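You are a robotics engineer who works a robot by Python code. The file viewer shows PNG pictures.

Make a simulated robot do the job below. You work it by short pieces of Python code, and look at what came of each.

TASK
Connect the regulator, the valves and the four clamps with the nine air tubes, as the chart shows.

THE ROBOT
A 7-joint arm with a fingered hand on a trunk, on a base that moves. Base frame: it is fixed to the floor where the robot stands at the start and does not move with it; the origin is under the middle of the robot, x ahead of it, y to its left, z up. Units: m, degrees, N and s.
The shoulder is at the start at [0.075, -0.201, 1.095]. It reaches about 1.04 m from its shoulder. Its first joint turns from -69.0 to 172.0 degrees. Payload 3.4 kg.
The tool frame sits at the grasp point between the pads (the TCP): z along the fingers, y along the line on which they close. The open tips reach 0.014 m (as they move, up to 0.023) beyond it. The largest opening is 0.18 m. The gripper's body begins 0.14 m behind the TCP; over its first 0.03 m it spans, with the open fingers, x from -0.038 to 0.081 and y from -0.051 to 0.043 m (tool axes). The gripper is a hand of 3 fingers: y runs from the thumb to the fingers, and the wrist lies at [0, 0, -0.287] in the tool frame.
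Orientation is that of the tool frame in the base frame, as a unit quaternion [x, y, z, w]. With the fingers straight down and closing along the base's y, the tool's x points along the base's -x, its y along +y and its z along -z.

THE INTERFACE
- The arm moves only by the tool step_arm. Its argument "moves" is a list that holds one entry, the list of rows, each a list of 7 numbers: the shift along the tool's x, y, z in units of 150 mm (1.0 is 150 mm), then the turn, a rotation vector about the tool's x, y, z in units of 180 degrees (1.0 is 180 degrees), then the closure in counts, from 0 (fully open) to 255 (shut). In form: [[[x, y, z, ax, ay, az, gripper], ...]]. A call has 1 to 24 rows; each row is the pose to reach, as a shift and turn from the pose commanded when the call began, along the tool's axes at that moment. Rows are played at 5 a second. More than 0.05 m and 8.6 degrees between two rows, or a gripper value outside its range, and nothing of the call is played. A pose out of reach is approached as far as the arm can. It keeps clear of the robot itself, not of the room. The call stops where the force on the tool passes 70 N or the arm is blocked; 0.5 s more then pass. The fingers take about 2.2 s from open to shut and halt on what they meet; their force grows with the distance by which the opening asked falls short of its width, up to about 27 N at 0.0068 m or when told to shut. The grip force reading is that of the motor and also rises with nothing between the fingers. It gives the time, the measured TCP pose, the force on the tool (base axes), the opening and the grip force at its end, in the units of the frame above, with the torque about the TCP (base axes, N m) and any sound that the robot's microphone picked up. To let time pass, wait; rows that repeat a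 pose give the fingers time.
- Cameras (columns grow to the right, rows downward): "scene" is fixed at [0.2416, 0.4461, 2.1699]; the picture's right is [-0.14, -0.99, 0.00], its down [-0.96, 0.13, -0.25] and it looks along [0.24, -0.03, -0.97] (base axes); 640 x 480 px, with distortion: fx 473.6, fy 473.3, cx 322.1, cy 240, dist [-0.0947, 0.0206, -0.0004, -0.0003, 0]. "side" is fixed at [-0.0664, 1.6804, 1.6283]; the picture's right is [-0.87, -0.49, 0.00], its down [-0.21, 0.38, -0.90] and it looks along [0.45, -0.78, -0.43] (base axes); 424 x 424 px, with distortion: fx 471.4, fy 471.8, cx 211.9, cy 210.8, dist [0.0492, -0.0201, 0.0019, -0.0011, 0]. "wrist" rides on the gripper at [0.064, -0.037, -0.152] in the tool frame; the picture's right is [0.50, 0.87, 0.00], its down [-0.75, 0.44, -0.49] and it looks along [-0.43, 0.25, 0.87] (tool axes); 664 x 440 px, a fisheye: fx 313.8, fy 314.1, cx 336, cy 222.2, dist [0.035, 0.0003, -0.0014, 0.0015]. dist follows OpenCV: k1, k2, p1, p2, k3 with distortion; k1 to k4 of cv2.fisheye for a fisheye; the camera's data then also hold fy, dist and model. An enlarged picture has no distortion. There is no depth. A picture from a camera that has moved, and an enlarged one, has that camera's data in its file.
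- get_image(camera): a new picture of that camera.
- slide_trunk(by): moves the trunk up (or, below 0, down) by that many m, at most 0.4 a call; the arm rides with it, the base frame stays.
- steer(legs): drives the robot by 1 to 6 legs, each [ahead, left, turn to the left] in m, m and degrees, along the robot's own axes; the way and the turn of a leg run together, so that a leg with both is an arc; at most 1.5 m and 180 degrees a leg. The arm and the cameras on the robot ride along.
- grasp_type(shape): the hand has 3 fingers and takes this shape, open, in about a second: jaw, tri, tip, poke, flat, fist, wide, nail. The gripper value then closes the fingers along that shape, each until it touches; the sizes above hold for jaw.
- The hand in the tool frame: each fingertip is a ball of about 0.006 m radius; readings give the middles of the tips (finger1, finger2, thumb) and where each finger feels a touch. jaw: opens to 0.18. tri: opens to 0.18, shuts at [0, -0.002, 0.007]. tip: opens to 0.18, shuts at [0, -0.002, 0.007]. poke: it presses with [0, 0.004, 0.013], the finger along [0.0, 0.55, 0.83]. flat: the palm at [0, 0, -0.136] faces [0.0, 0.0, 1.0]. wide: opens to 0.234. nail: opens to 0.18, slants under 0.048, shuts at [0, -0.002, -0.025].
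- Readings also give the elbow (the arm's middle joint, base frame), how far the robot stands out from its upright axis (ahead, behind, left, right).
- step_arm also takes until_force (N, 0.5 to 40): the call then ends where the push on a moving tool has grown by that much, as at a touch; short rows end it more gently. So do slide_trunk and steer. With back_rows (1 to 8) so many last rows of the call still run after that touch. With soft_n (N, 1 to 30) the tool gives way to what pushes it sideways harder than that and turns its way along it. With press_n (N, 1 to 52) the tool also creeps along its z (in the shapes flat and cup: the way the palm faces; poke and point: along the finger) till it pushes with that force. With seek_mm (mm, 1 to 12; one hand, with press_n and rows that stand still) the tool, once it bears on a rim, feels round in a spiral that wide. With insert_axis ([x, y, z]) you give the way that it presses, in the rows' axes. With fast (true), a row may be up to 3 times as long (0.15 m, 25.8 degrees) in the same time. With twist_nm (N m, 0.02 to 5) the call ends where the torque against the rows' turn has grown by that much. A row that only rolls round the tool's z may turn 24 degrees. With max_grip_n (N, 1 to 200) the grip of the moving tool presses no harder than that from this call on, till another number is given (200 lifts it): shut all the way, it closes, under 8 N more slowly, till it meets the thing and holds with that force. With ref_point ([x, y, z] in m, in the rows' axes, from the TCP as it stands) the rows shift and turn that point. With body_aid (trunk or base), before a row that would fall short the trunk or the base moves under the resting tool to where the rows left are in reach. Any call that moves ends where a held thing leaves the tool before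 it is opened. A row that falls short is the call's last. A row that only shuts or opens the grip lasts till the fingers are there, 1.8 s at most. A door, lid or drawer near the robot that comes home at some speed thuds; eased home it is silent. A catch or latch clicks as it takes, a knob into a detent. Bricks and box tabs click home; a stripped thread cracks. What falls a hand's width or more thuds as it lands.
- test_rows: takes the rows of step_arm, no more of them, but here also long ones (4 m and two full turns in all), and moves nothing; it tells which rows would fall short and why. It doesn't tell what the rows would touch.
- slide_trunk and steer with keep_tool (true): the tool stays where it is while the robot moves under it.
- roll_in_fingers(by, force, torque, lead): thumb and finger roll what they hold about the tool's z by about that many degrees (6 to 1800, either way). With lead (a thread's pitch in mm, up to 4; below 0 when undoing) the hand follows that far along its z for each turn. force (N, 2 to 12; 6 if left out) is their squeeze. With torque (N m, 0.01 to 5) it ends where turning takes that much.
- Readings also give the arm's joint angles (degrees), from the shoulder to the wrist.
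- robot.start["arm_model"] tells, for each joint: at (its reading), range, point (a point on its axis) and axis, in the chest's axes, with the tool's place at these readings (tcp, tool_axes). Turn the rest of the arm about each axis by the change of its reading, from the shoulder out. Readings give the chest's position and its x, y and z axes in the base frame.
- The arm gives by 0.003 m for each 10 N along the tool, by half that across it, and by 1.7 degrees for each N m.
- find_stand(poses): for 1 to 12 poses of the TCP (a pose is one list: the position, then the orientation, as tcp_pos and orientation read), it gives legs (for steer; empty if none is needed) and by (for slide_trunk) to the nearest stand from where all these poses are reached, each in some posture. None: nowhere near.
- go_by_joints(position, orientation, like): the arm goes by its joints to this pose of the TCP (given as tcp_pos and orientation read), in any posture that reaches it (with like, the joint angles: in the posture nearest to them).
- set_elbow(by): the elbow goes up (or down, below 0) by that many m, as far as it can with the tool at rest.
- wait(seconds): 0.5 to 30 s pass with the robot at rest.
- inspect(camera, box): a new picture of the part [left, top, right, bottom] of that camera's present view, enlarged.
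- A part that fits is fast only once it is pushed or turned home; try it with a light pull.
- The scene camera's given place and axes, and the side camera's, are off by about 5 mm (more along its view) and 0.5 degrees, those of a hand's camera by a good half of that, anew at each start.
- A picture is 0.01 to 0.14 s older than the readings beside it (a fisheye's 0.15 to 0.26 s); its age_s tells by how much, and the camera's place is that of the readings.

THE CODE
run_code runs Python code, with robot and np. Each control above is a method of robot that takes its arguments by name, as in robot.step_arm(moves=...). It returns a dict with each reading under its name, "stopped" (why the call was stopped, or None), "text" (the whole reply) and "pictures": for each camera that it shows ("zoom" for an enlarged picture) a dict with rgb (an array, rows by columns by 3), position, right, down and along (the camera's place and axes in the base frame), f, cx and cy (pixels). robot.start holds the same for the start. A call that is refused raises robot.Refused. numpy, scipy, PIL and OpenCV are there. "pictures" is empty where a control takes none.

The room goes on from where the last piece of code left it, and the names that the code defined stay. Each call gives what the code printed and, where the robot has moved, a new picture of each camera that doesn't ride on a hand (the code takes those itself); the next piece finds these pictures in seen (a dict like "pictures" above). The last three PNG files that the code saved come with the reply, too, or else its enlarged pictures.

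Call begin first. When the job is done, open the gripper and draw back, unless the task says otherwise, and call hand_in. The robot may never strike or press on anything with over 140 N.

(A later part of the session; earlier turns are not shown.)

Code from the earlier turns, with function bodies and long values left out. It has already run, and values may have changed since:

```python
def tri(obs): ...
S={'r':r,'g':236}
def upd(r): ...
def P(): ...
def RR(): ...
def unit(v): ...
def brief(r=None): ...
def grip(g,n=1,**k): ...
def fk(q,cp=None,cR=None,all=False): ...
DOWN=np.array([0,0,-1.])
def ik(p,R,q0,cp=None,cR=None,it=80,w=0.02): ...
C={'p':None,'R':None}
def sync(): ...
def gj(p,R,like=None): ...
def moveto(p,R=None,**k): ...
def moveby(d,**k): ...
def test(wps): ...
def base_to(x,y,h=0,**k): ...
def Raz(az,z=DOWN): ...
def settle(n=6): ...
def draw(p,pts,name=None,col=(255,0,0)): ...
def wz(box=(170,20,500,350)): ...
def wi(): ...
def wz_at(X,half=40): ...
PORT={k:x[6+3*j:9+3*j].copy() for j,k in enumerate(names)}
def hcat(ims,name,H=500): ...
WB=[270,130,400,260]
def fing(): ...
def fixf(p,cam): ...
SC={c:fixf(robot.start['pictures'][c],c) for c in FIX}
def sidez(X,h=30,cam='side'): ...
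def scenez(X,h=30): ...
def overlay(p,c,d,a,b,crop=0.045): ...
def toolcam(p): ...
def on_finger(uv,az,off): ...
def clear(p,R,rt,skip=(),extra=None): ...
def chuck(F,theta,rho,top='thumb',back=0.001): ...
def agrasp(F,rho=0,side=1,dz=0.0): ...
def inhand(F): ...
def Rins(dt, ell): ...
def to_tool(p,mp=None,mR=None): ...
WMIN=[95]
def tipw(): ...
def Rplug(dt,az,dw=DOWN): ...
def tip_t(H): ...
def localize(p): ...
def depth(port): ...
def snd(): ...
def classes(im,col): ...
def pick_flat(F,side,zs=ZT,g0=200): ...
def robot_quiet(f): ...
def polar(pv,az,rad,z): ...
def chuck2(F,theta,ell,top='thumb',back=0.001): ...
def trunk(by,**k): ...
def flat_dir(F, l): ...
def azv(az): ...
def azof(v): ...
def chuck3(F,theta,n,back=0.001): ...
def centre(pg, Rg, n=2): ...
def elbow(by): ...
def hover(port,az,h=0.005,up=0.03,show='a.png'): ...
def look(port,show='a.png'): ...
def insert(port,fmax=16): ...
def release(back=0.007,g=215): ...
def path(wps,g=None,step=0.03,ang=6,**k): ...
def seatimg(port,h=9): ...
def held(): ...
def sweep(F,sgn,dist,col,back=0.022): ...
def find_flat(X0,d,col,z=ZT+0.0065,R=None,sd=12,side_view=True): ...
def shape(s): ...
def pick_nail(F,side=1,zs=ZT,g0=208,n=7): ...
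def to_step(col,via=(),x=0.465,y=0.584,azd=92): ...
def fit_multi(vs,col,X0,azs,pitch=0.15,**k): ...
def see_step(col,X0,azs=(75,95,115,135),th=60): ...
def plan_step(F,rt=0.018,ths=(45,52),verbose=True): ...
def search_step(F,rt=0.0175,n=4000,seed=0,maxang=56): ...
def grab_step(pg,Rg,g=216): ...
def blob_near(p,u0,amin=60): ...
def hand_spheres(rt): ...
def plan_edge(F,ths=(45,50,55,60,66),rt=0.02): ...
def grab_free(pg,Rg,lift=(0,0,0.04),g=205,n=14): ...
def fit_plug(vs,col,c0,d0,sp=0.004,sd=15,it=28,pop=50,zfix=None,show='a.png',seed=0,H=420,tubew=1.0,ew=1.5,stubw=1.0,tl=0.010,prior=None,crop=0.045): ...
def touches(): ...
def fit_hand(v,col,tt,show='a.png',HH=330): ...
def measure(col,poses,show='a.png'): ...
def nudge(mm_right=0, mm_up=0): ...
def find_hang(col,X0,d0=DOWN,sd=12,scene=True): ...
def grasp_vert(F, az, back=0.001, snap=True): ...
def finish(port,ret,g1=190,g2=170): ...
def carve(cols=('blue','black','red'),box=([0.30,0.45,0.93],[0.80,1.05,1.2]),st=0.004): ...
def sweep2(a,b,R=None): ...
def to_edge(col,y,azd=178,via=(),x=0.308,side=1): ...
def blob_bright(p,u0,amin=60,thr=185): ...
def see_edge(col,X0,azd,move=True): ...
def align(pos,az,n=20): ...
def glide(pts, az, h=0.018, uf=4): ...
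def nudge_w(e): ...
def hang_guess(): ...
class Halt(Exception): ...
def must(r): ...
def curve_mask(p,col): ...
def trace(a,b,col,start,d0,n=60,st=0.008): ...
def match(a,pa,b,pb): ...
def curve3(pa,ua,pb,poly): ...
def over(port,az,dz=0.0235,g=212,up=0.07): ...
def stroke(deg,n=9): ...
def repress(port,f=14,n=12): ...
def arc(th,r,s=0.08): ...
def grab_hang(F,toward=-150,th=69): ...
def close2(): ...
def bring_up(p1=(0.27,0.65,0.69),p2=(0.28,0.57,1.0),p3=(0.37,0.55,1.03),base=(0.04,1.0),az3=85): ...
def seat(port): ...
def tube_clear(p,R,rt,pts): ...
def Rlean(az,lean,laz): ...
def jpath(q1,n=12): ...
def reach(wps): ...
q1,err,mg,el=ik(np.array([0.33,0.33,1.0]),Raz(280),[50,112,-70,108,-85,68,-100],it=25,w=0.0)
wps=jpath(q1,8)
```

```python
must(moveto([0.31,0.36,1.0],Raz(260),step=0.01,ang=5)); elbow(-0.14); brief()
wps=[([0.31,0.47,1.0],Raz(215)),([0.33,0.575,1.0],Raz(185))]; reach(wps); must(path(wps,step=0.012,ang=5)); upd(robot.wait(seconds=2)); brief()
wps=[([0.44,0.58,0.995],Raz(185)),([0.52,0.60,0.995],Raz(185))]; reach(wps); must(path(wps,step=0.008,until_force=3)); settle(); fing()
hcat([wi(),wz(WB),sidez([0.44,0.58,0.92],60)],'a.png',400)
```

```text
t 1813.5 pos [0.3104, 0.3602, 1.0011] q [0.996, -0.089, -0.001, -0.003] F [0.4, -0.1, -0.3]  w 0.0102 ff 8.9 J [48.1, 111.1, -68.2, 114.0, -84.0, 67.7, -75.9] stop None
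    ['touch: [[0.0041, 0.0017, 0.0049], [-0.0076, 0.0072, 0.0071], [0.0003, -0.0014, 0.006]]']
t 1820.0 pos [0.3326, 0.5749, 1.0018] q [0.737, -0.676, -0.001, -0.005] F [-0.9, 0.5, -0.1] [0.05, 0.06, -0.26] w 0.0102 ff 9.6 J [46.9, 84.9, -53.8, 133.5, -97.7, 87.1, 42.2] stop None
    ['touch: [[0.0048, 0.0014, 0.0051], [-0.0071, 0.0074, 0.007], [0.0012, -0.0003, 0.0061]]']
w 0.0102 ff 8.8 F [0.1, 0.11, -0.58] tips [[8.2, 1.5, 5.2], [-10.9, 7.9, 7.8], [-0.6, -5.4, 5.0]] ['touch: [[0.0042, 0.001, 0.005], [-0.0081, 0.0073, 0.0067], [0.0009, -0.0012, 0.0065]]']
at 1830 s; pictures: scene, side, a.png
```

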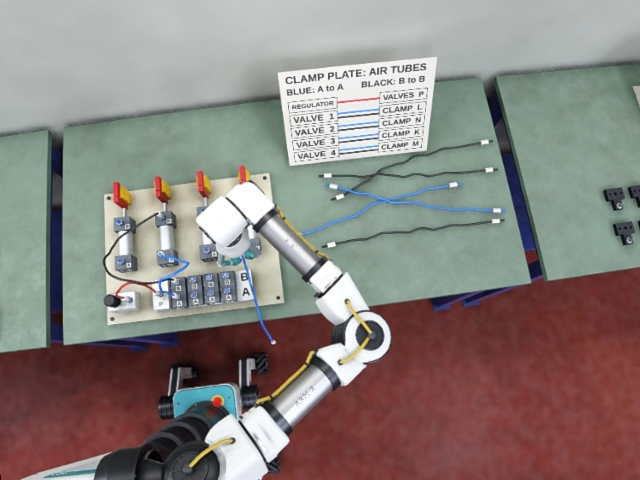

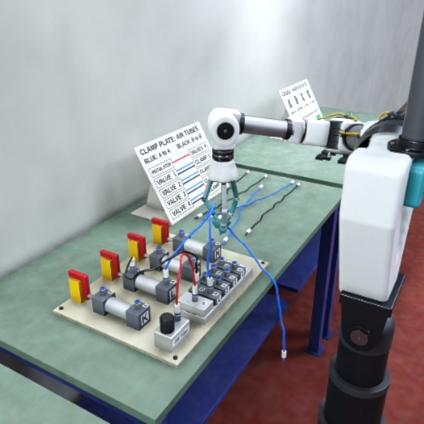

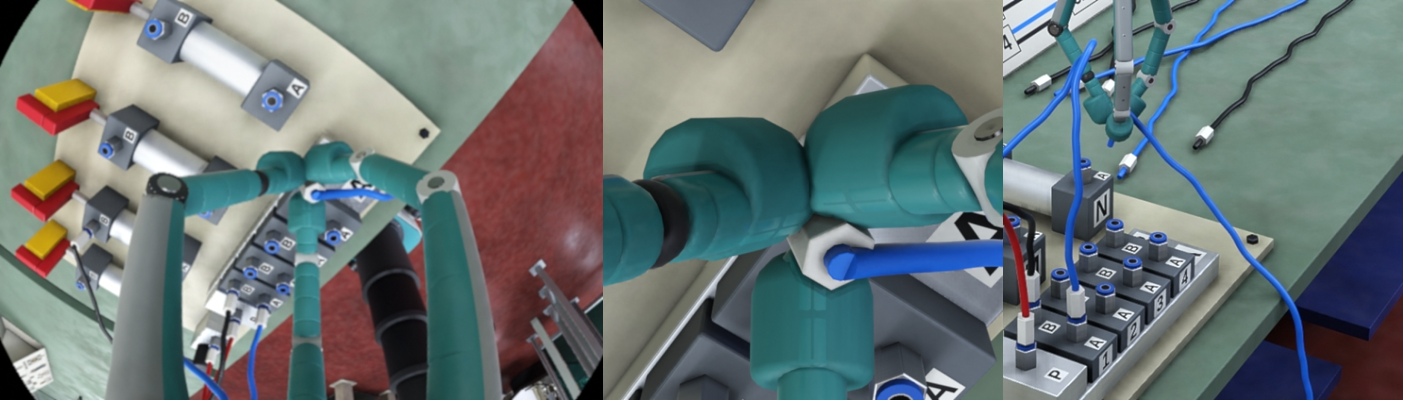

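```python
H=measure('blue',[([0.57,0.61,1.0],175),([0.57,0.61,1.0],235)])
hcat([sidez(tipw(),16),scenez(tipw(),16)],'b.png',400)
```

```text
c [-1.469   4.6239  7.5181] d [-0.0771 -0.2434  0.9669] tilt 15 tip [-3.5518 -1.948  33.6232] contacts [-0.9833  2.35    6.1167]
w 0.0103 ff 8.9 F [-0.49, 0.13, -0.13] tips [[8.2, 1.5, 5.2], [-10.9, 7.9, 7.8], [-0.6, -5.4, 5.0]] ['touch: [[0.0037, 0.001, 0.0056], [-0.0077, 0.0071, 0.0069], [0.0016, -0.0011, 0.0056]]']
at 1835 s; pictures: scene, side, a.png, b.png
```

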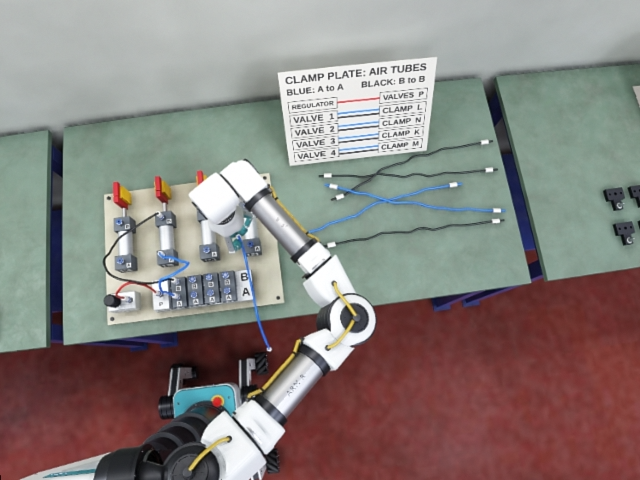

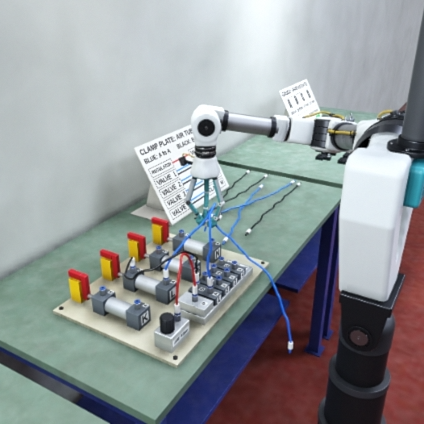

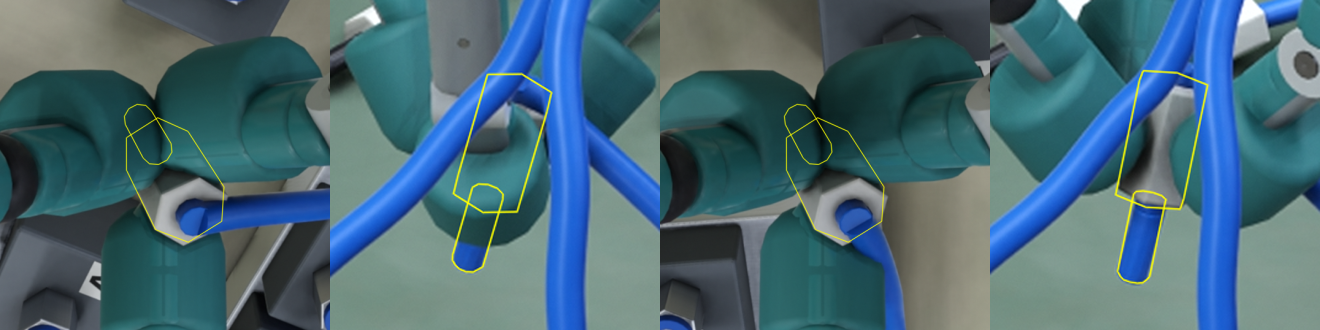

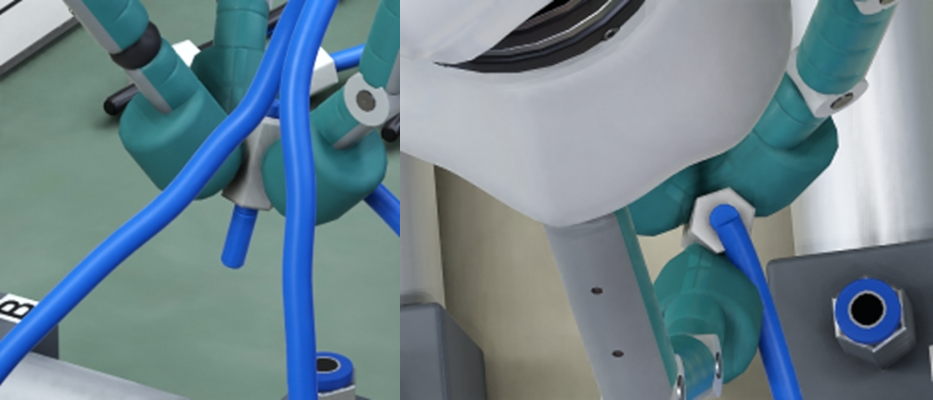

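```python
glide([[0.58,0.65,0.96],[0.566,0.70,0.955]],228,uf=3)
hover('MA',228,up=0); brief()
hcat([wi(),sidez([0.52,0.72,1.02],70)],'b.png',440)
```

```text
clear (0.0257, 'Ma', 30)
seen 6 offset [ 3.0357 -0.5223  2.317 ] [ 2.7294 -0.7236  1.2286]
w 0.0103 ff 9.4 F [-0.38, -0.28, -0.1] tips [[8.2, 1.5, 5.2], [-10.9, 7.9, 7.8], [-0.6, -5.4, 5.0]] ['touch: [[0.0038, 0.0008, 0.005], [-0.0081, 0.0064, 0.0075], [0.0014, -0.0008, 0.006]]']
t 1843.3 pos [0.5698, 0.7098, 0.9658] q [0.928, -0.352, -0.008, 0.126] F [-0.1, 0.9, 0.1] [-0.38, -0.28, -0.1] w 0.0103 ff 9.4 J [78.6, 33.9, -84.9, 83.9, -103.9, 101.4, 0.5] stop None
    ['touch: [[0.0038, 0.0008, 0.005], [-0.0081, 0.0064, 0.0075], [0.0014, -0.0008, 0.006]]']
at 1843 s; pictures: scene, side, a.png, b.png
```

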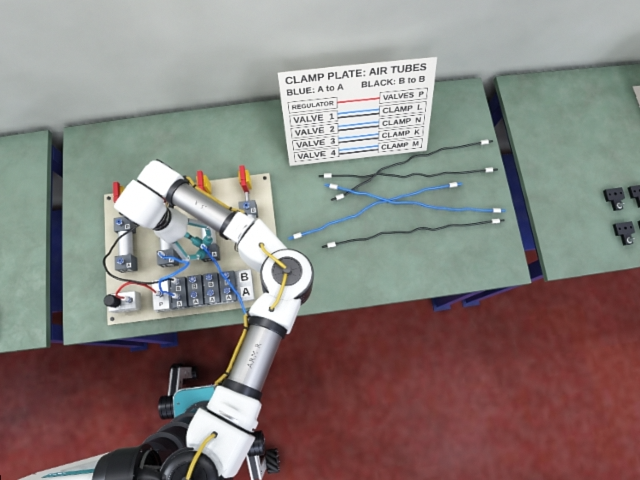

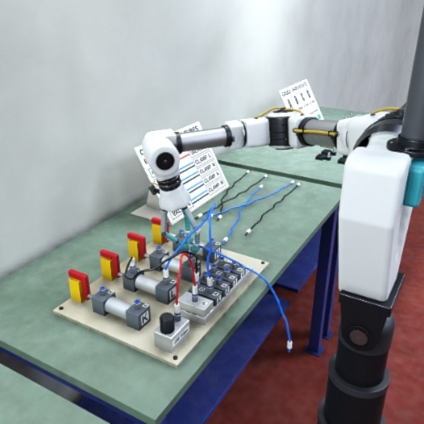

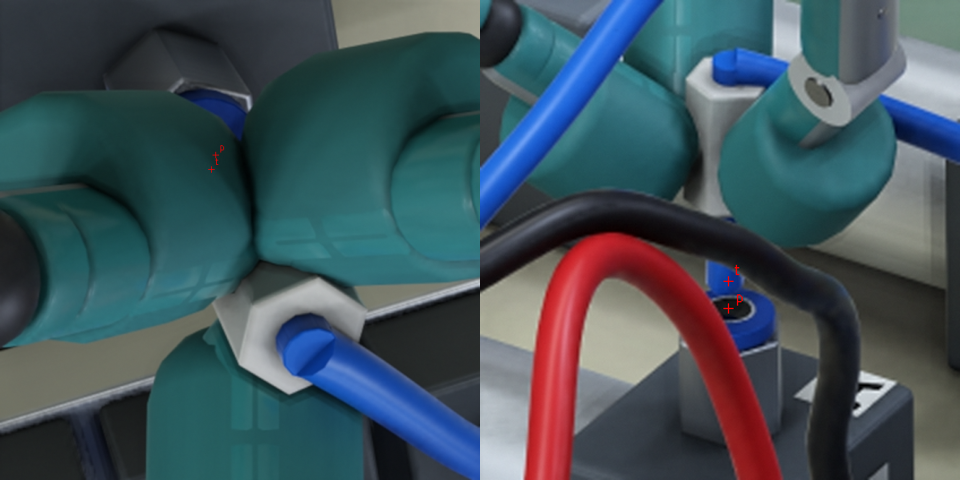

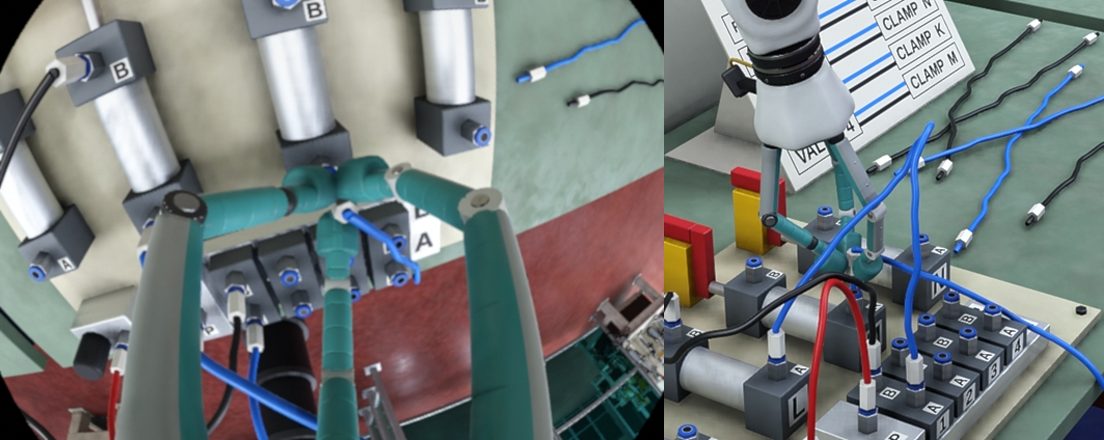

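```python
nudge_w([0.52,0.3,0])
def start_in(port,steps=(2.5,5,8,11),fmax=6):
    zt=(C['p']+C['R']@tip_t(H))[2]-PORT[port][2]; z0=C['p'][2]-zt; xy=C['p'][:2].copy()
    for dmm in steps:
        moveto([*xy,z0-dmm/1000],step=0.001); r=grip(255,3); f=r['mean force']; print(dmm,round(depth(port),1),np.round(f,1).tolist(),r['gripper_width'])
        if dmm<=5 and f[2]>(3.2 if dmm<3 else 6): print('RIM?'); moveto([*xy,z0+0.004],step=0.002); return False
        if f[2]>fmax: break
    return True
print(start_in('MA')); fing(); look('MA')
```

```text
2.5 2.0 [-0.1, 0.2, 0.9] 0.0103
5 2.6 [-0.3, 0.6, 3.9] 0.0095
8 6.6 [-0.1, 1.1, 4.2] 0.0095
11 8.1 [0.1, 1.1, 7.2] 0.0099
True
w 0.0099 ff 13.6 F [0.13, 1.06, 7.23] tips [[6.9, 0.9, 4.9], [-10.9, 7.8, 7.5], [-0.2, -3.8, 5.2]] ['touch: [[0.005, 0.0011, 0.0046], [-0.0084, 0.0067, 0.0073], [0.0011, -0.0016, 0.0048]]']
at 1853 s; pictures: scene, side, a.png
```

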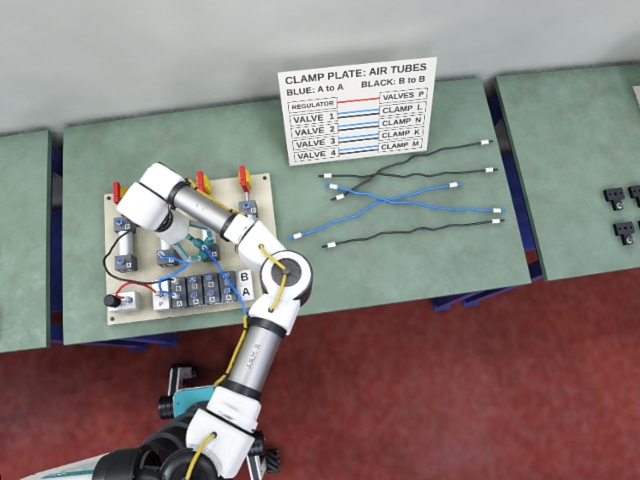

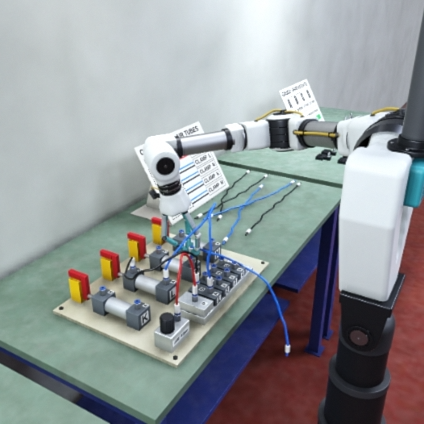

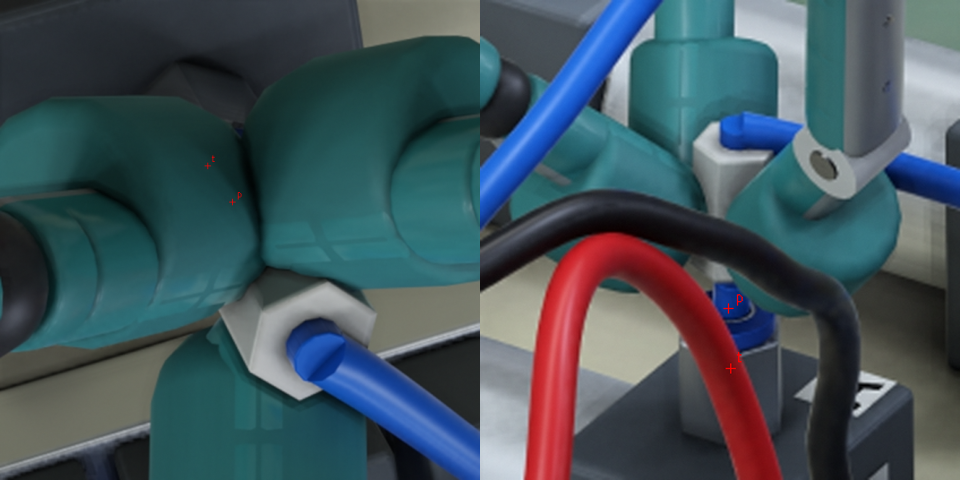

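```python
fa=azof(C['R']@H['a']); print('flat az',fa%60)
moveby([0,0,0.002],step=0.002); grip(210,2); settle()
azn=fa+60*round((225-fa)/60); print(azn)
must(moveto(PORT['MA']+[0,0,0.0225+0.008],Raz(azn),step=0.002,ang=2.5,until_force=2.5)); settle()
L,n=localize(wz([150,0,520,370])); e=(L[0] if L else P())-C['p']; print(n,e*1000); p_=C['p'].copy(); C['p']=C['p']+e; moveto(p_,step=0.002); settle()
hcat([wz([290,150,380,240]),sidez(PORT['MA']+[0,0,0.02],14)],'a.png',480)
```

```text
flat az 18.0
198.0
6 [ 0.4063 -1.3413  0.32  ]
at 1861 s; pictures: scene, side, a.png
```

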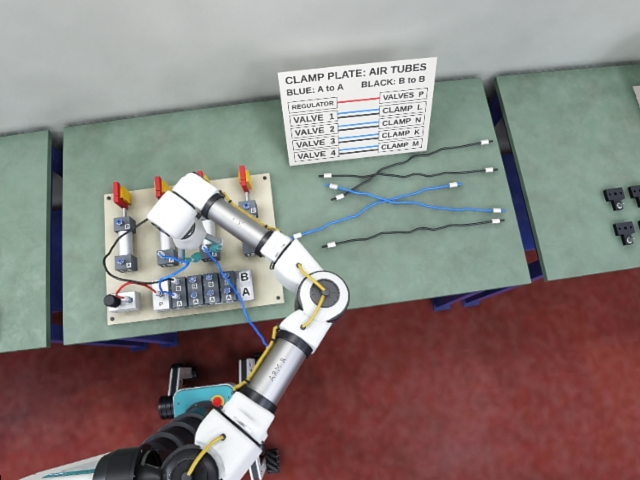

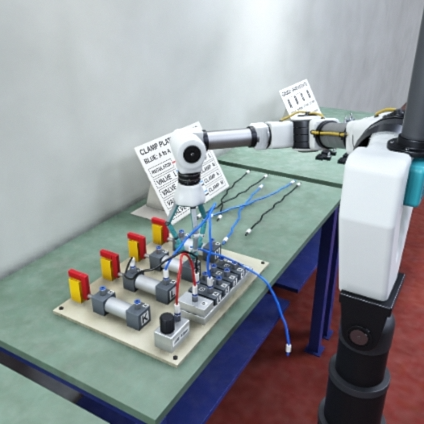

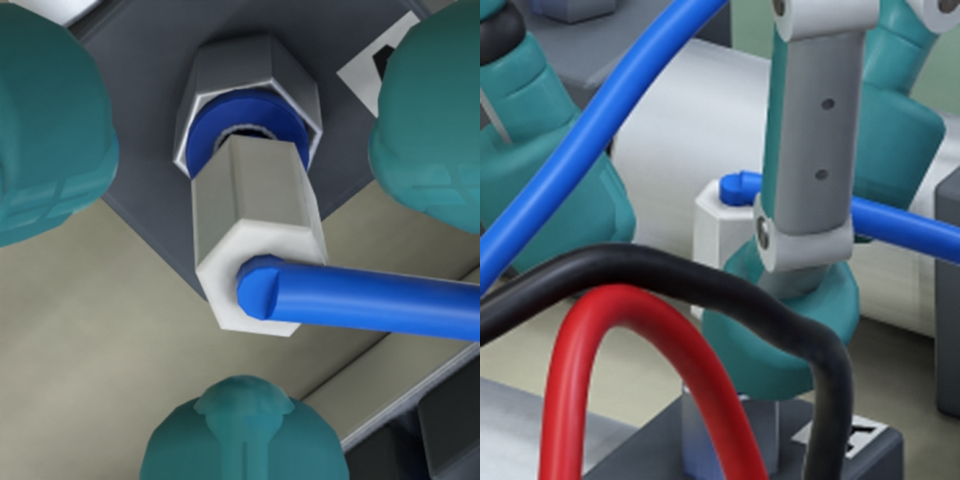

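```python
G=fit_plug([wz([290,150,380,240])],'blue',PORT['MA']+[0,0,0.02],DOWN,sp=0.001,sd=2,H=480,tl=0.002,ew=3,tubew=0); print(G,azof(G['a'])%60)
```

```text
{'c': array([0.564 , 0.7048, 0.9496]), 'd': array([ 0.1166, -0.0246, -0.9929]), 'a': array([0.9778, 0.1783, 0.1104]), 'b': array([ 0.1743, -0.9837,  0.0448]), 's': 277} 10.3
at 1861 s; pictures: a.png
```

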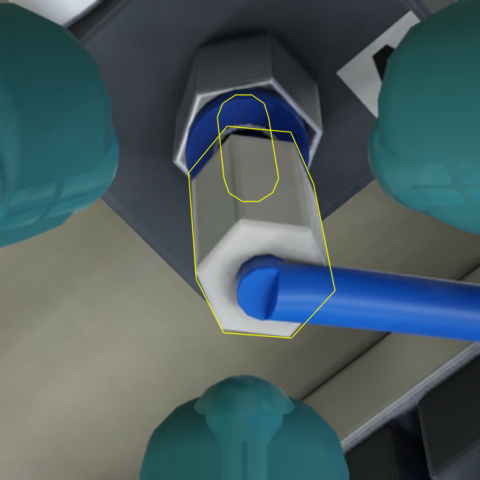

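```python
must(moveto(C['p'],Raz(222),step=0.002,ang=4,until_force=2.5)); settle()
grip(255,5,max_grip_n=7); fing(); grip(255,3,max_grip_n=13); fing(); i0=wz([290,150,380,240])
def push_home(port,f=16,n=16,dz=0.0015):
    z0=C['p'][2]; log=[]
    for k in range(1,n):
        moveto([*C['p'][:2],z0-dz*k],step=0.001); r=grip(255,2); log.append((round(float(P()[2]-PORT[port][2])*1000,1),r['mean force'][2]))
        if r['mean force'][2]>f or r['gripper_width']<0.004: break
    print(log); fing()
push_home('MA'); hcat([i0,wz([290,150,380,240]),sidez(PORT['MA']+[0,0,0.01],13)],'b.png',400)
```

```text
w 0.0082 ff 4.7 F [-0.21, -0.29, 0.18] tips [[9.5, 5.9, 7.5], [-10.2, 4.9, 7.0], [-0.5, -9.9, 6.8]] ['touch: [[0.0059, 0.0029, 0.0085], [-0.0051, 0.0034, 0.0077], [-0.0002, -0.0055, 0.0065]]']
w 0.01 ff 8.8 F [0.19, -0.27, 0.01] tips [[9.5, 5.9, 7.5], [-9.1, 5.0, 7.2], [1.1, -9.0, 5.0]] ['touch: [[0.0063, 0.003, 0.0072], [-0.006, 0.0022, 0.0074], [-0.0005, -0.006, 0.0061]]']
[(29.6, -0.18), (28.1, 3.66), (28.0, 4.84), (28.3, 7.61), (28.1, 8.22), (26.8, 10.26), (24.1, 7.95), (21.5, 8.06), (22.9, 8.49), (21.8, 10.58), (21.5, 11.91), (20.3, 14.67), (19.9, 17.75)]
w 0.0114 ff 12.8 F [-0.1, -1.98, 17.75] tips [[9.5, 5.9, 7.5], [-8.2, 5.3, 5.5], [-0.4, -8.2, 5.7]] ['touch: [[0.0064, 0.0031, 0.0068], [-0.0042, 0.0031, 0.0054], [0.0, -0.0051, 0.0064]]']
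at 1882 s; pictures: scene, side, b.png
```

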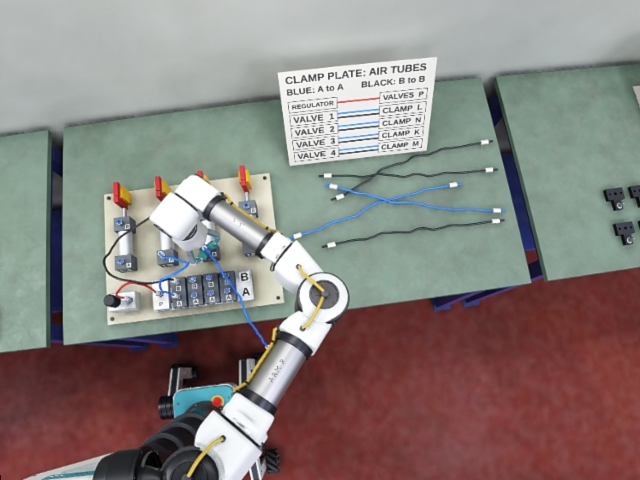

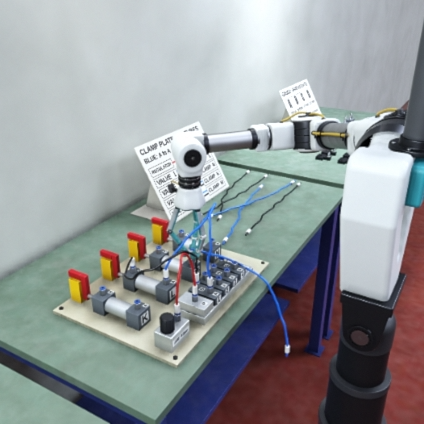

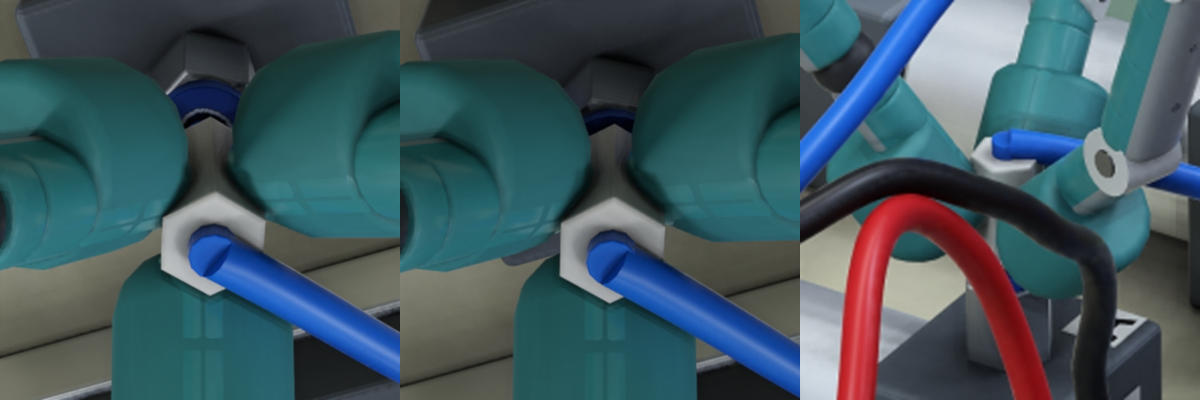

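```python
release(g=216)
must(moveby([0,0,0.03],step=0.006,until_force=2.5)); must(moveby([0.025,-0.035,0.05],step=0.01,until_force=2.5)); settle()
hcat([wi(),seatimg('MA'),wz_at(PORT['MA'],30)],'a.png',424)
```

```text
released at [0.36, -0.98, 6.28]
w 0.0283 ff 0.1 F [-0.14, -0.29, 0.48] tips [[17.2, 10.2, 6.7], [-17.2, 10.1, 7.1], [0.2, -19.5, 7.0]] []
at 1891 s; pictures: scene, side, a.png
```

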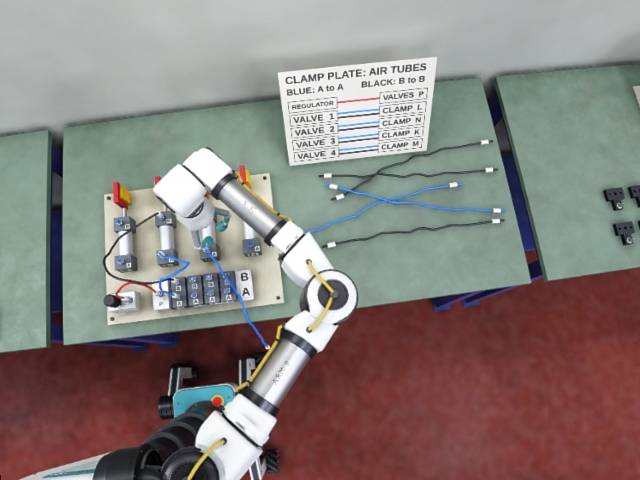

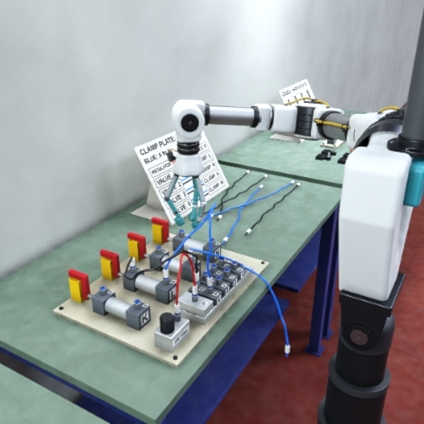

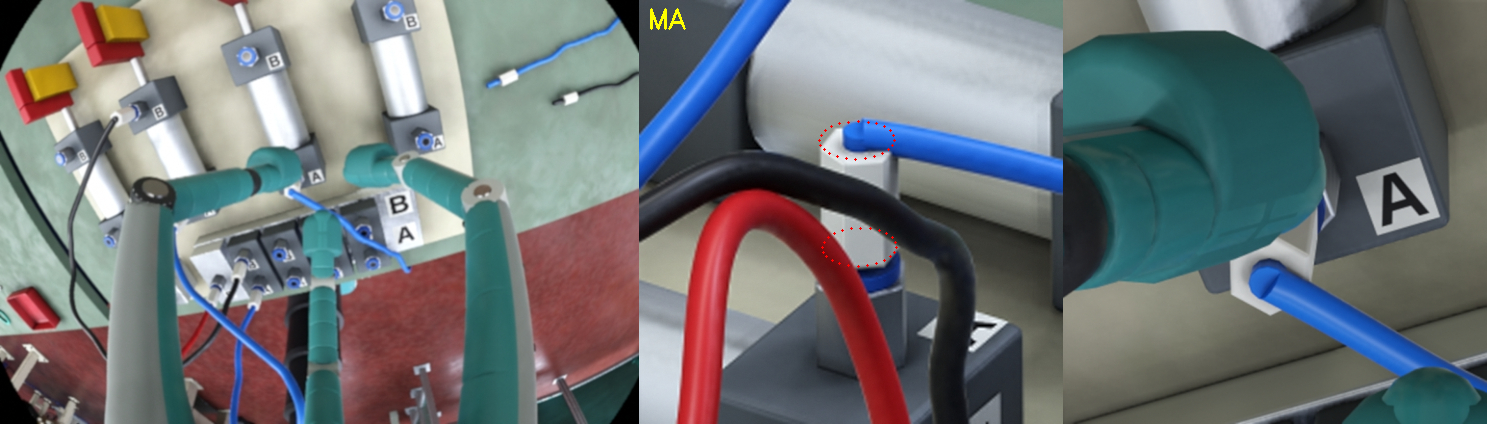

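```python
must(moveto([0.55,0.58,1.12],Raz(260),step=0.02,ang=7,until_force=3))
must(moveto([0.45,0.48,1.12],Raz(300),step=0.025,ang=7))
base_to(-0.16,1.02); settle(10); sync(); brief()
s=sidez([0.29,0.59,0.70],30); k=scenez([0.29,0.59,0.70],30)
Xh,e=tri([(SC['side'],(287,350)),(SC['scene'],(267,347))]); print(Xh,e)
Rl=Rlean(335,18,170); wps=[([0.22,0.58,0.95],Raz(320)),(Xh+[-0.045,-0.02,0.085],Rl)]; print(test(wps+[(Xh+[0,0,0.007],Rl)]).split('\n')[0])
hcat([draw(s,{'x':Xh}),draw(k,{'x':Xh})],'a.png',424)
```

```text
t 1903.4 pos [0.2463, 0.6213, 1.1195] q [0.967, 0.255, 0.001, -0.002] F [-0.2, -0.4, 0.0] [-0.09, -0.12, -0.02] w 0.0284 ff 0.1 J [81.1, 80.6, -68.9, 107.9, -87.9, 101.8, -93.0] stop None
[0.2923 0.6013 0.631 ] [0.0006466951074973062, 0.0006466951074972704]
every row is in reach
at 1903 s; pictures: scene, side, a.png
```

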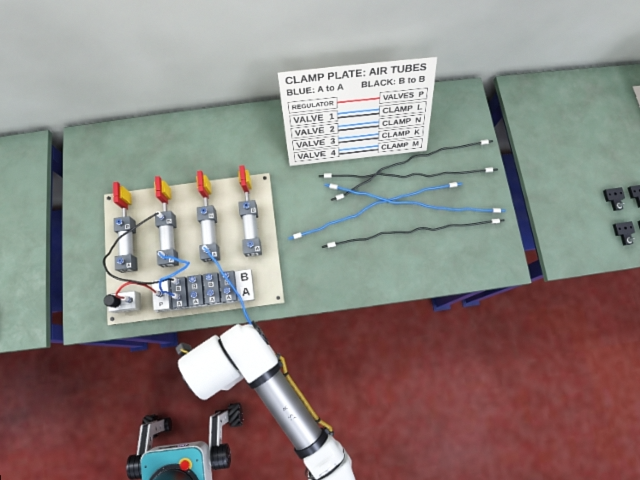

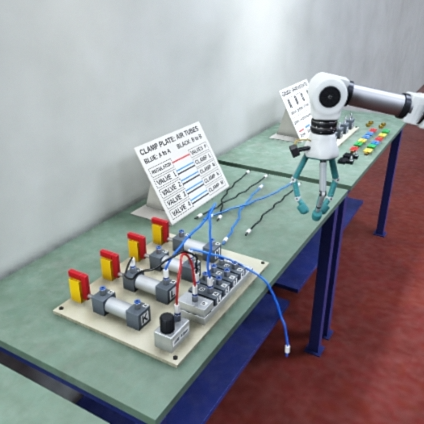

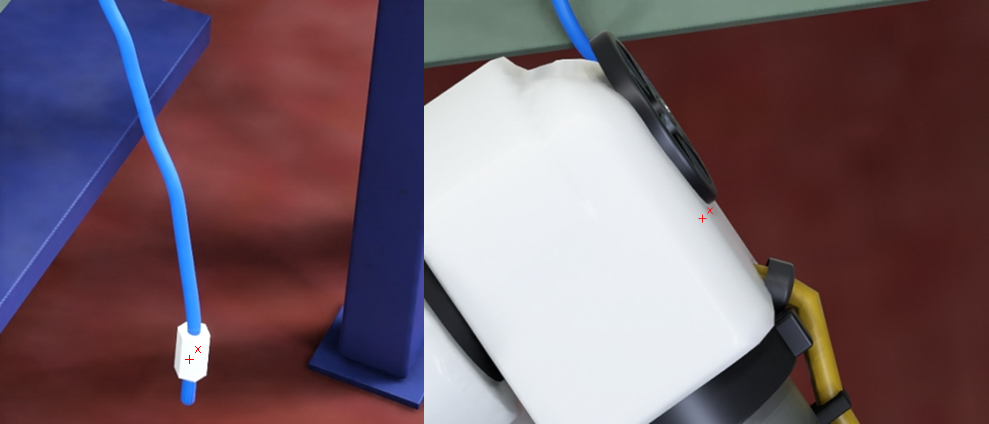

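```python
must(moveto([0.19,0.58,1.05],Raz(320),step=0.025,ang=7)); trunk(-0.15)
Rl=Rlean(335,20,185); wps=[(Xh+[-0.06,-0.02,0.085],Rl)]; reach(wps+[(Xh+[0,0,0.007],Rl)])
must(path(wps,g=150,step=0.018,ang=5)); settle(); brief()
WMIN[0]=70; F=find_hang('blue',Xh,scene=True); print(azof(F['a'])%60)
```

```text
t 1911.5 pos [0.2323, 0.582, 0.7152] q [0.83, 0.53, 0.154, 0.08] F [0.2, 0.6, -0.2] [0.09, -0.28, 0.01] w 0.0738 ff 0.1 J [34.1, 94.9, -64.7, 115.2, -113.2, 38.6, -122.9] stop None
[0.2921 0.5987 0.6322] [8.076284654847022e-05, 8.076284654866057e-05]
{'c': array([0.2922, 0.5987, 0.6341]), 'd': array([ 0.0038,  0.0021, -1.    ]), 'a': array([ 0.9206, -0.3905,  0.0027]), 'b': array([-0.3905, -0.9206, -0.0034]), 's': 861}
37.0
at 1911 s; pictures: scene, side, a.png
```

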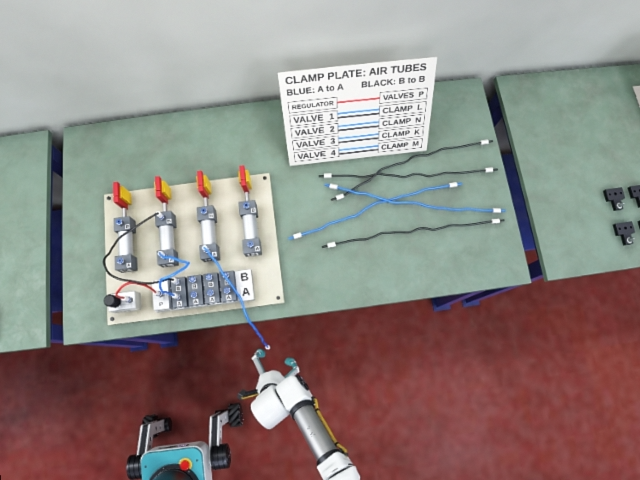

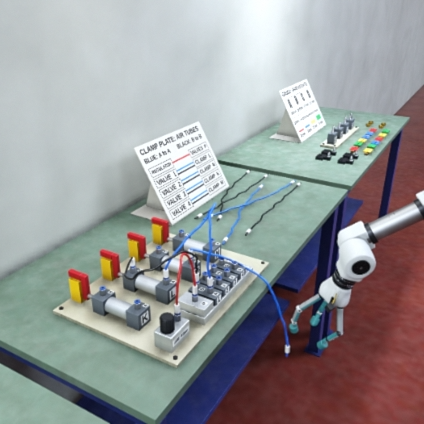

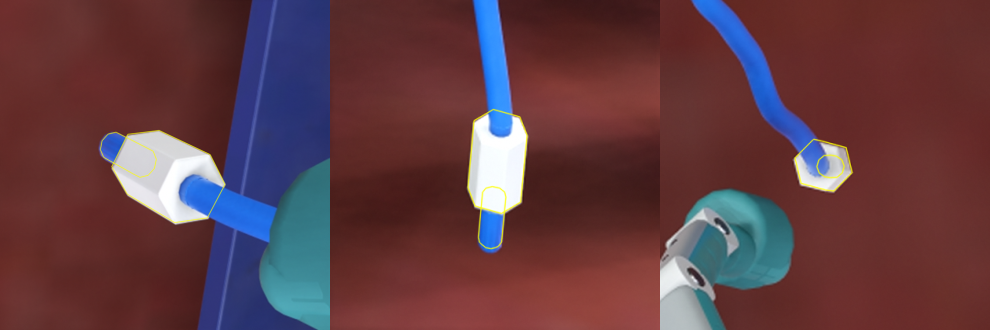

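```python
def grab2(F,az,lean,laz,appr=None,dist=0.04,g=200):
    Rg=Rlean(az,lean,laz); pg=F['c']-0.001*F['d']-0.007*Rg[:,2]+0.0007*Rg[:,1]
    ad=unit(azv(az+180)+[0,0,0.3]) if appr is None else unit(appr)
    reach([(pg+dist*ad,Rg),(pg,Rg)])
    must(moveto(pg+dist*ad,Rg,g=g,step=0.012,ang=5)); centre(pg+dist*ad,Rg)
    must(moveto(pg+0.008*ad,Rg,step=0.006,until_force=3)); grip(212,1)
    must(moveto(pg,Rg,step=0.003,until_force=3)); print('off',centre(pg,Rg)*1000); brief()
    hcat([draw(wz(WB),{'c':F['c']}),draw(sidez(F['c'],16),{'c':F['c']})],'b.png',400)
grab2(F,367,18,187); print(close2())
```

```text
off [ 0.3767 -0.5257  0.529 ]
t 1919.2 pos [0.2911, 0.598, 0.6425] q [0.655, 0.74, 0.116, 0.1] F [0.1, 0.6, 0.5] [-0.29, -0.2, -0.19] w 0.0311 ff 0.0 J [34.6, 79.3, -63.4, 100.5, -114.1, 43.5, -159.8] stop None
w 0.0111 ff 6.6 F [-0.18, -0.05, 0.04] tips [[8.8, 5.0, 7.0], [-7.6, 4.3, 7.1], [-0.3, -12.2, 6.8]] ['touch: [[0.0062, 0.0024, 0.0069], [-0.0044, 0.0015, 0.0072], [0.0003, -0.0081, 0.0072]]']
w 0.012 ff 12.8 F [0.19, -0.06, 0.23] tips [[9.3, 5.1, 6.1], [-7.6, 4.3, 7.1], [0.6, -10.3, 6.0]] ['touch: [[0.0054, 0.0038, 0.0064], [-0.0037, 0.0022, 0.0055], [0.0006, -0.007, 0.0063]]']
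True
at 1922 s; pictures: scene, side, b.png, a.png
```

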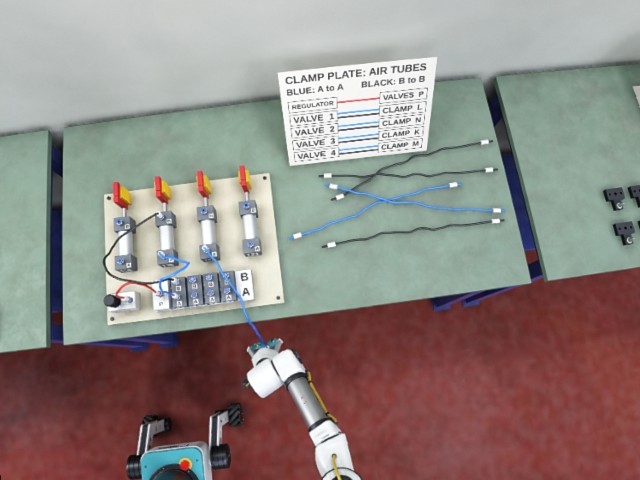

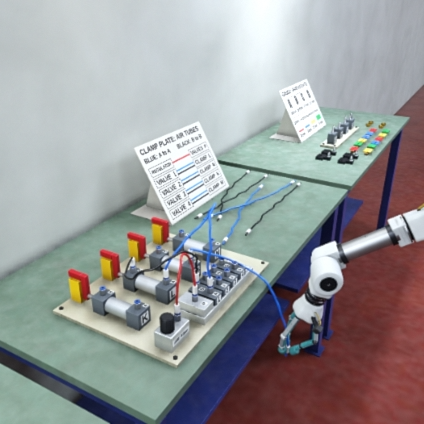

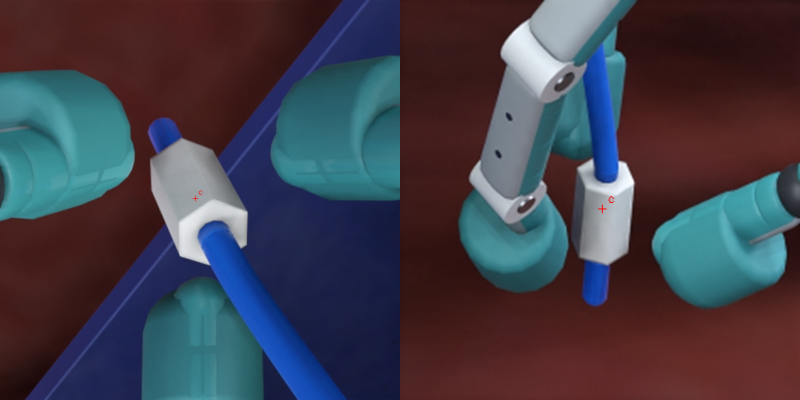

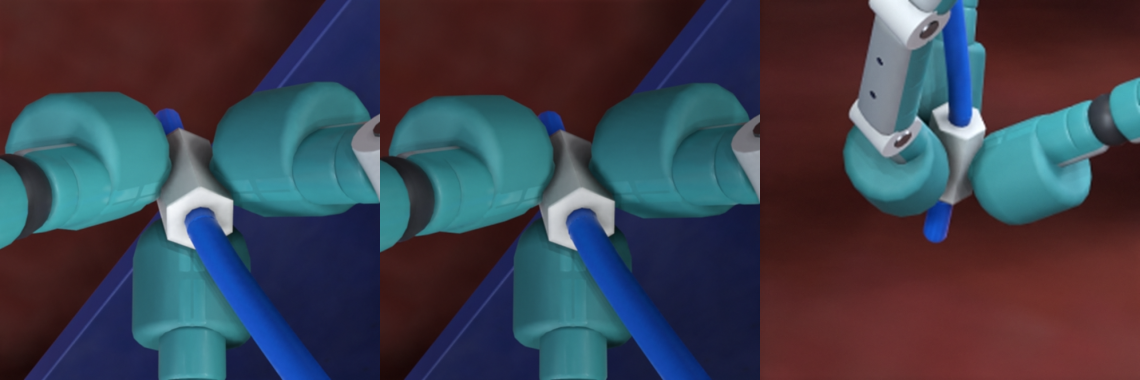

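```python
wps=[([0.255,0.58,0.70],Rlean(367,18,187)),([0.235,0.54,0.80],Rlean(365,10,187))]; reach(wps); must(path(wps,step=0.012,ang=4,until_force=3.5))
trunk(0.15); fing()
wps=[([0.28,0.43,0.95],Raz(365)),([0.37,0.36,0.94],Raz(372))]; print(test(wps).split('\n')[0]); brief()
hcat([wi(),sidez([0.4,0.58,0.92],70)],'a.png',440)
```

```text
w 0.0115 ff 13.3 F [-0.4, 0.0, -0.2] tips [[9.1, 5.2, 5.9], [-7.6, 4.3, 7.1], [0.6, -10.3, 6.0]] ['touch: [[0.0055, 0.0034, 0.0058], [-0.0038, 0.0018, 0.0058], [-0.0002, -0.0073, 0.0064]]']
would fall short: row 1, 2 (row 1: joint 7 at its end (1 is at the shoulder); short by 0.11 m and 10.0 degrees; another posture of the arm reaches the last pose; with body_aid the robot looks for a place from which the rows are in reach)
t 1932.5 pos [0.2348, 0.5396, 0.9503] q [0.671, 0.736, 0.066, 0.057] F [-0.4, 0.0, -0.2]  w 0.0115 ff 13.3 J [22.6, 96.0, -42.4, 107.0, -92.3, 59.3, -171.0] stop None
    ['touch: [[0.0055, 0.0034, 0.0058], [-0.0038, 0.0018, 0.0058], [-0.0002, -0.0073, 0.0064]]']
at 1933 s; pictures: scene, side, a.png
```

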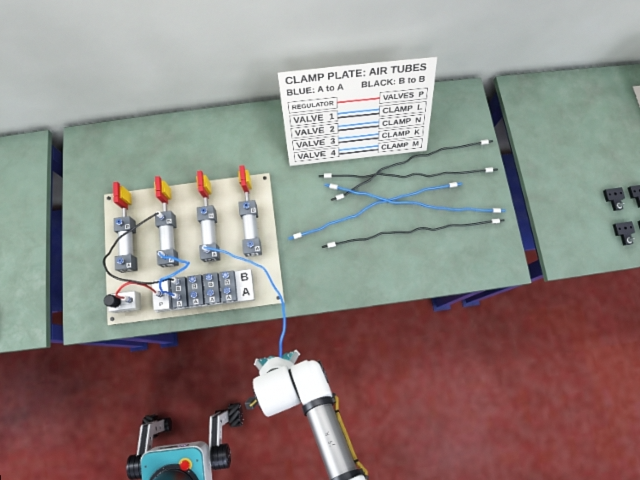

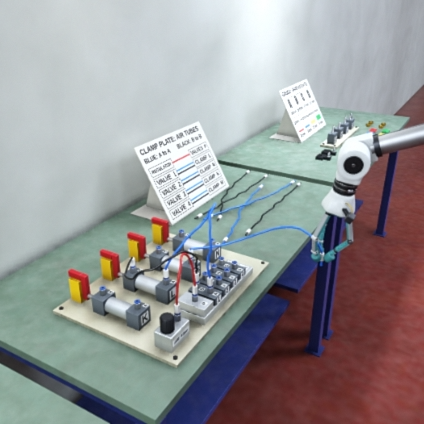

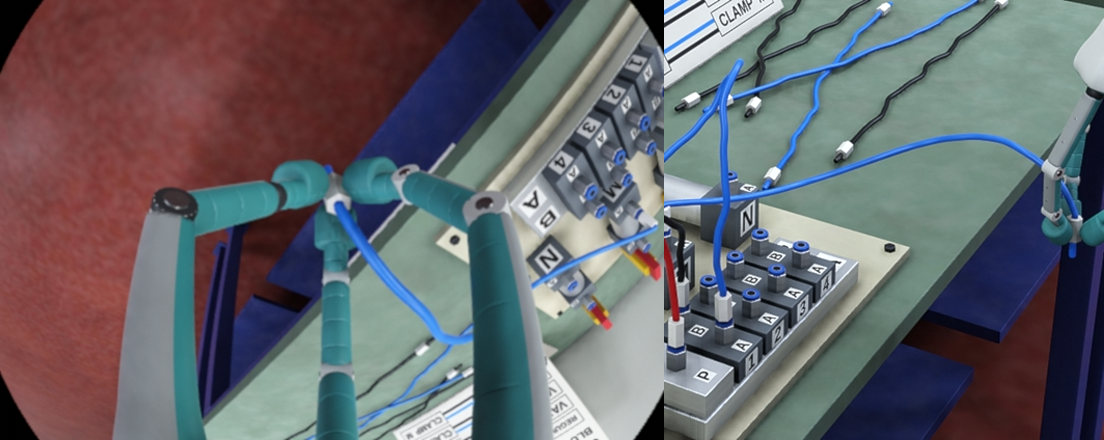

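```python
wps=[([0.30,0.56,0.99],Raz(335)),([0.375,0.60,1.0],Raz(295))]; reach(wps); must(path(wps,step=0.012,ang=5,until_force=3.5))
H=measure('blue',[([0.38,0.60,1.0],295),([0.39,0.61,1.0],245)]); brief()
hcat([wi(),sidez([0.45,0.6,0.97],70)],'b.png',440)
```

```text
c [ 1.2055 -0.8893  8.8705] d [ 0.0268 -0.1322  0.9909] tilt 8 tip [ 1.9286 -4.4579 35.6238] contacts [ 0.9167 -0.9     6.5   ]
w 0.0116 ff 12.7 F [-0.18, 0.11, -0.45] tips [[9.0, 5.0, 7.1], [-5.7, 3.2, 7.3], [0.2, -11.0, 5.8]] ['touch: [[0.0053, 0.0021, 0.0059], [-0.0028, 0.0024, 0.006], [0.0001, -0.0079, 0.008]]']
t 1944.1 pos [0.3926, 0.6094, 1.0009] q [0.976, -0.216, -0.002, 0.0] F [0.4, 0.4, 0.2] [-0.18, 0.11, -0.45] w 0.0116 ff 12.7 J [51.7, 54.9, -36.4, 80.3, -115.2, 105.3, -53.6] stop None
    ['touch: [[0.0053, 0.0021, 0.0059], [-0.0028, 0.0024, 0.006], [0.0001, -0.0079, 0.008]]']
at 1944 s; pictures: scene, side, a.png, b.png
```

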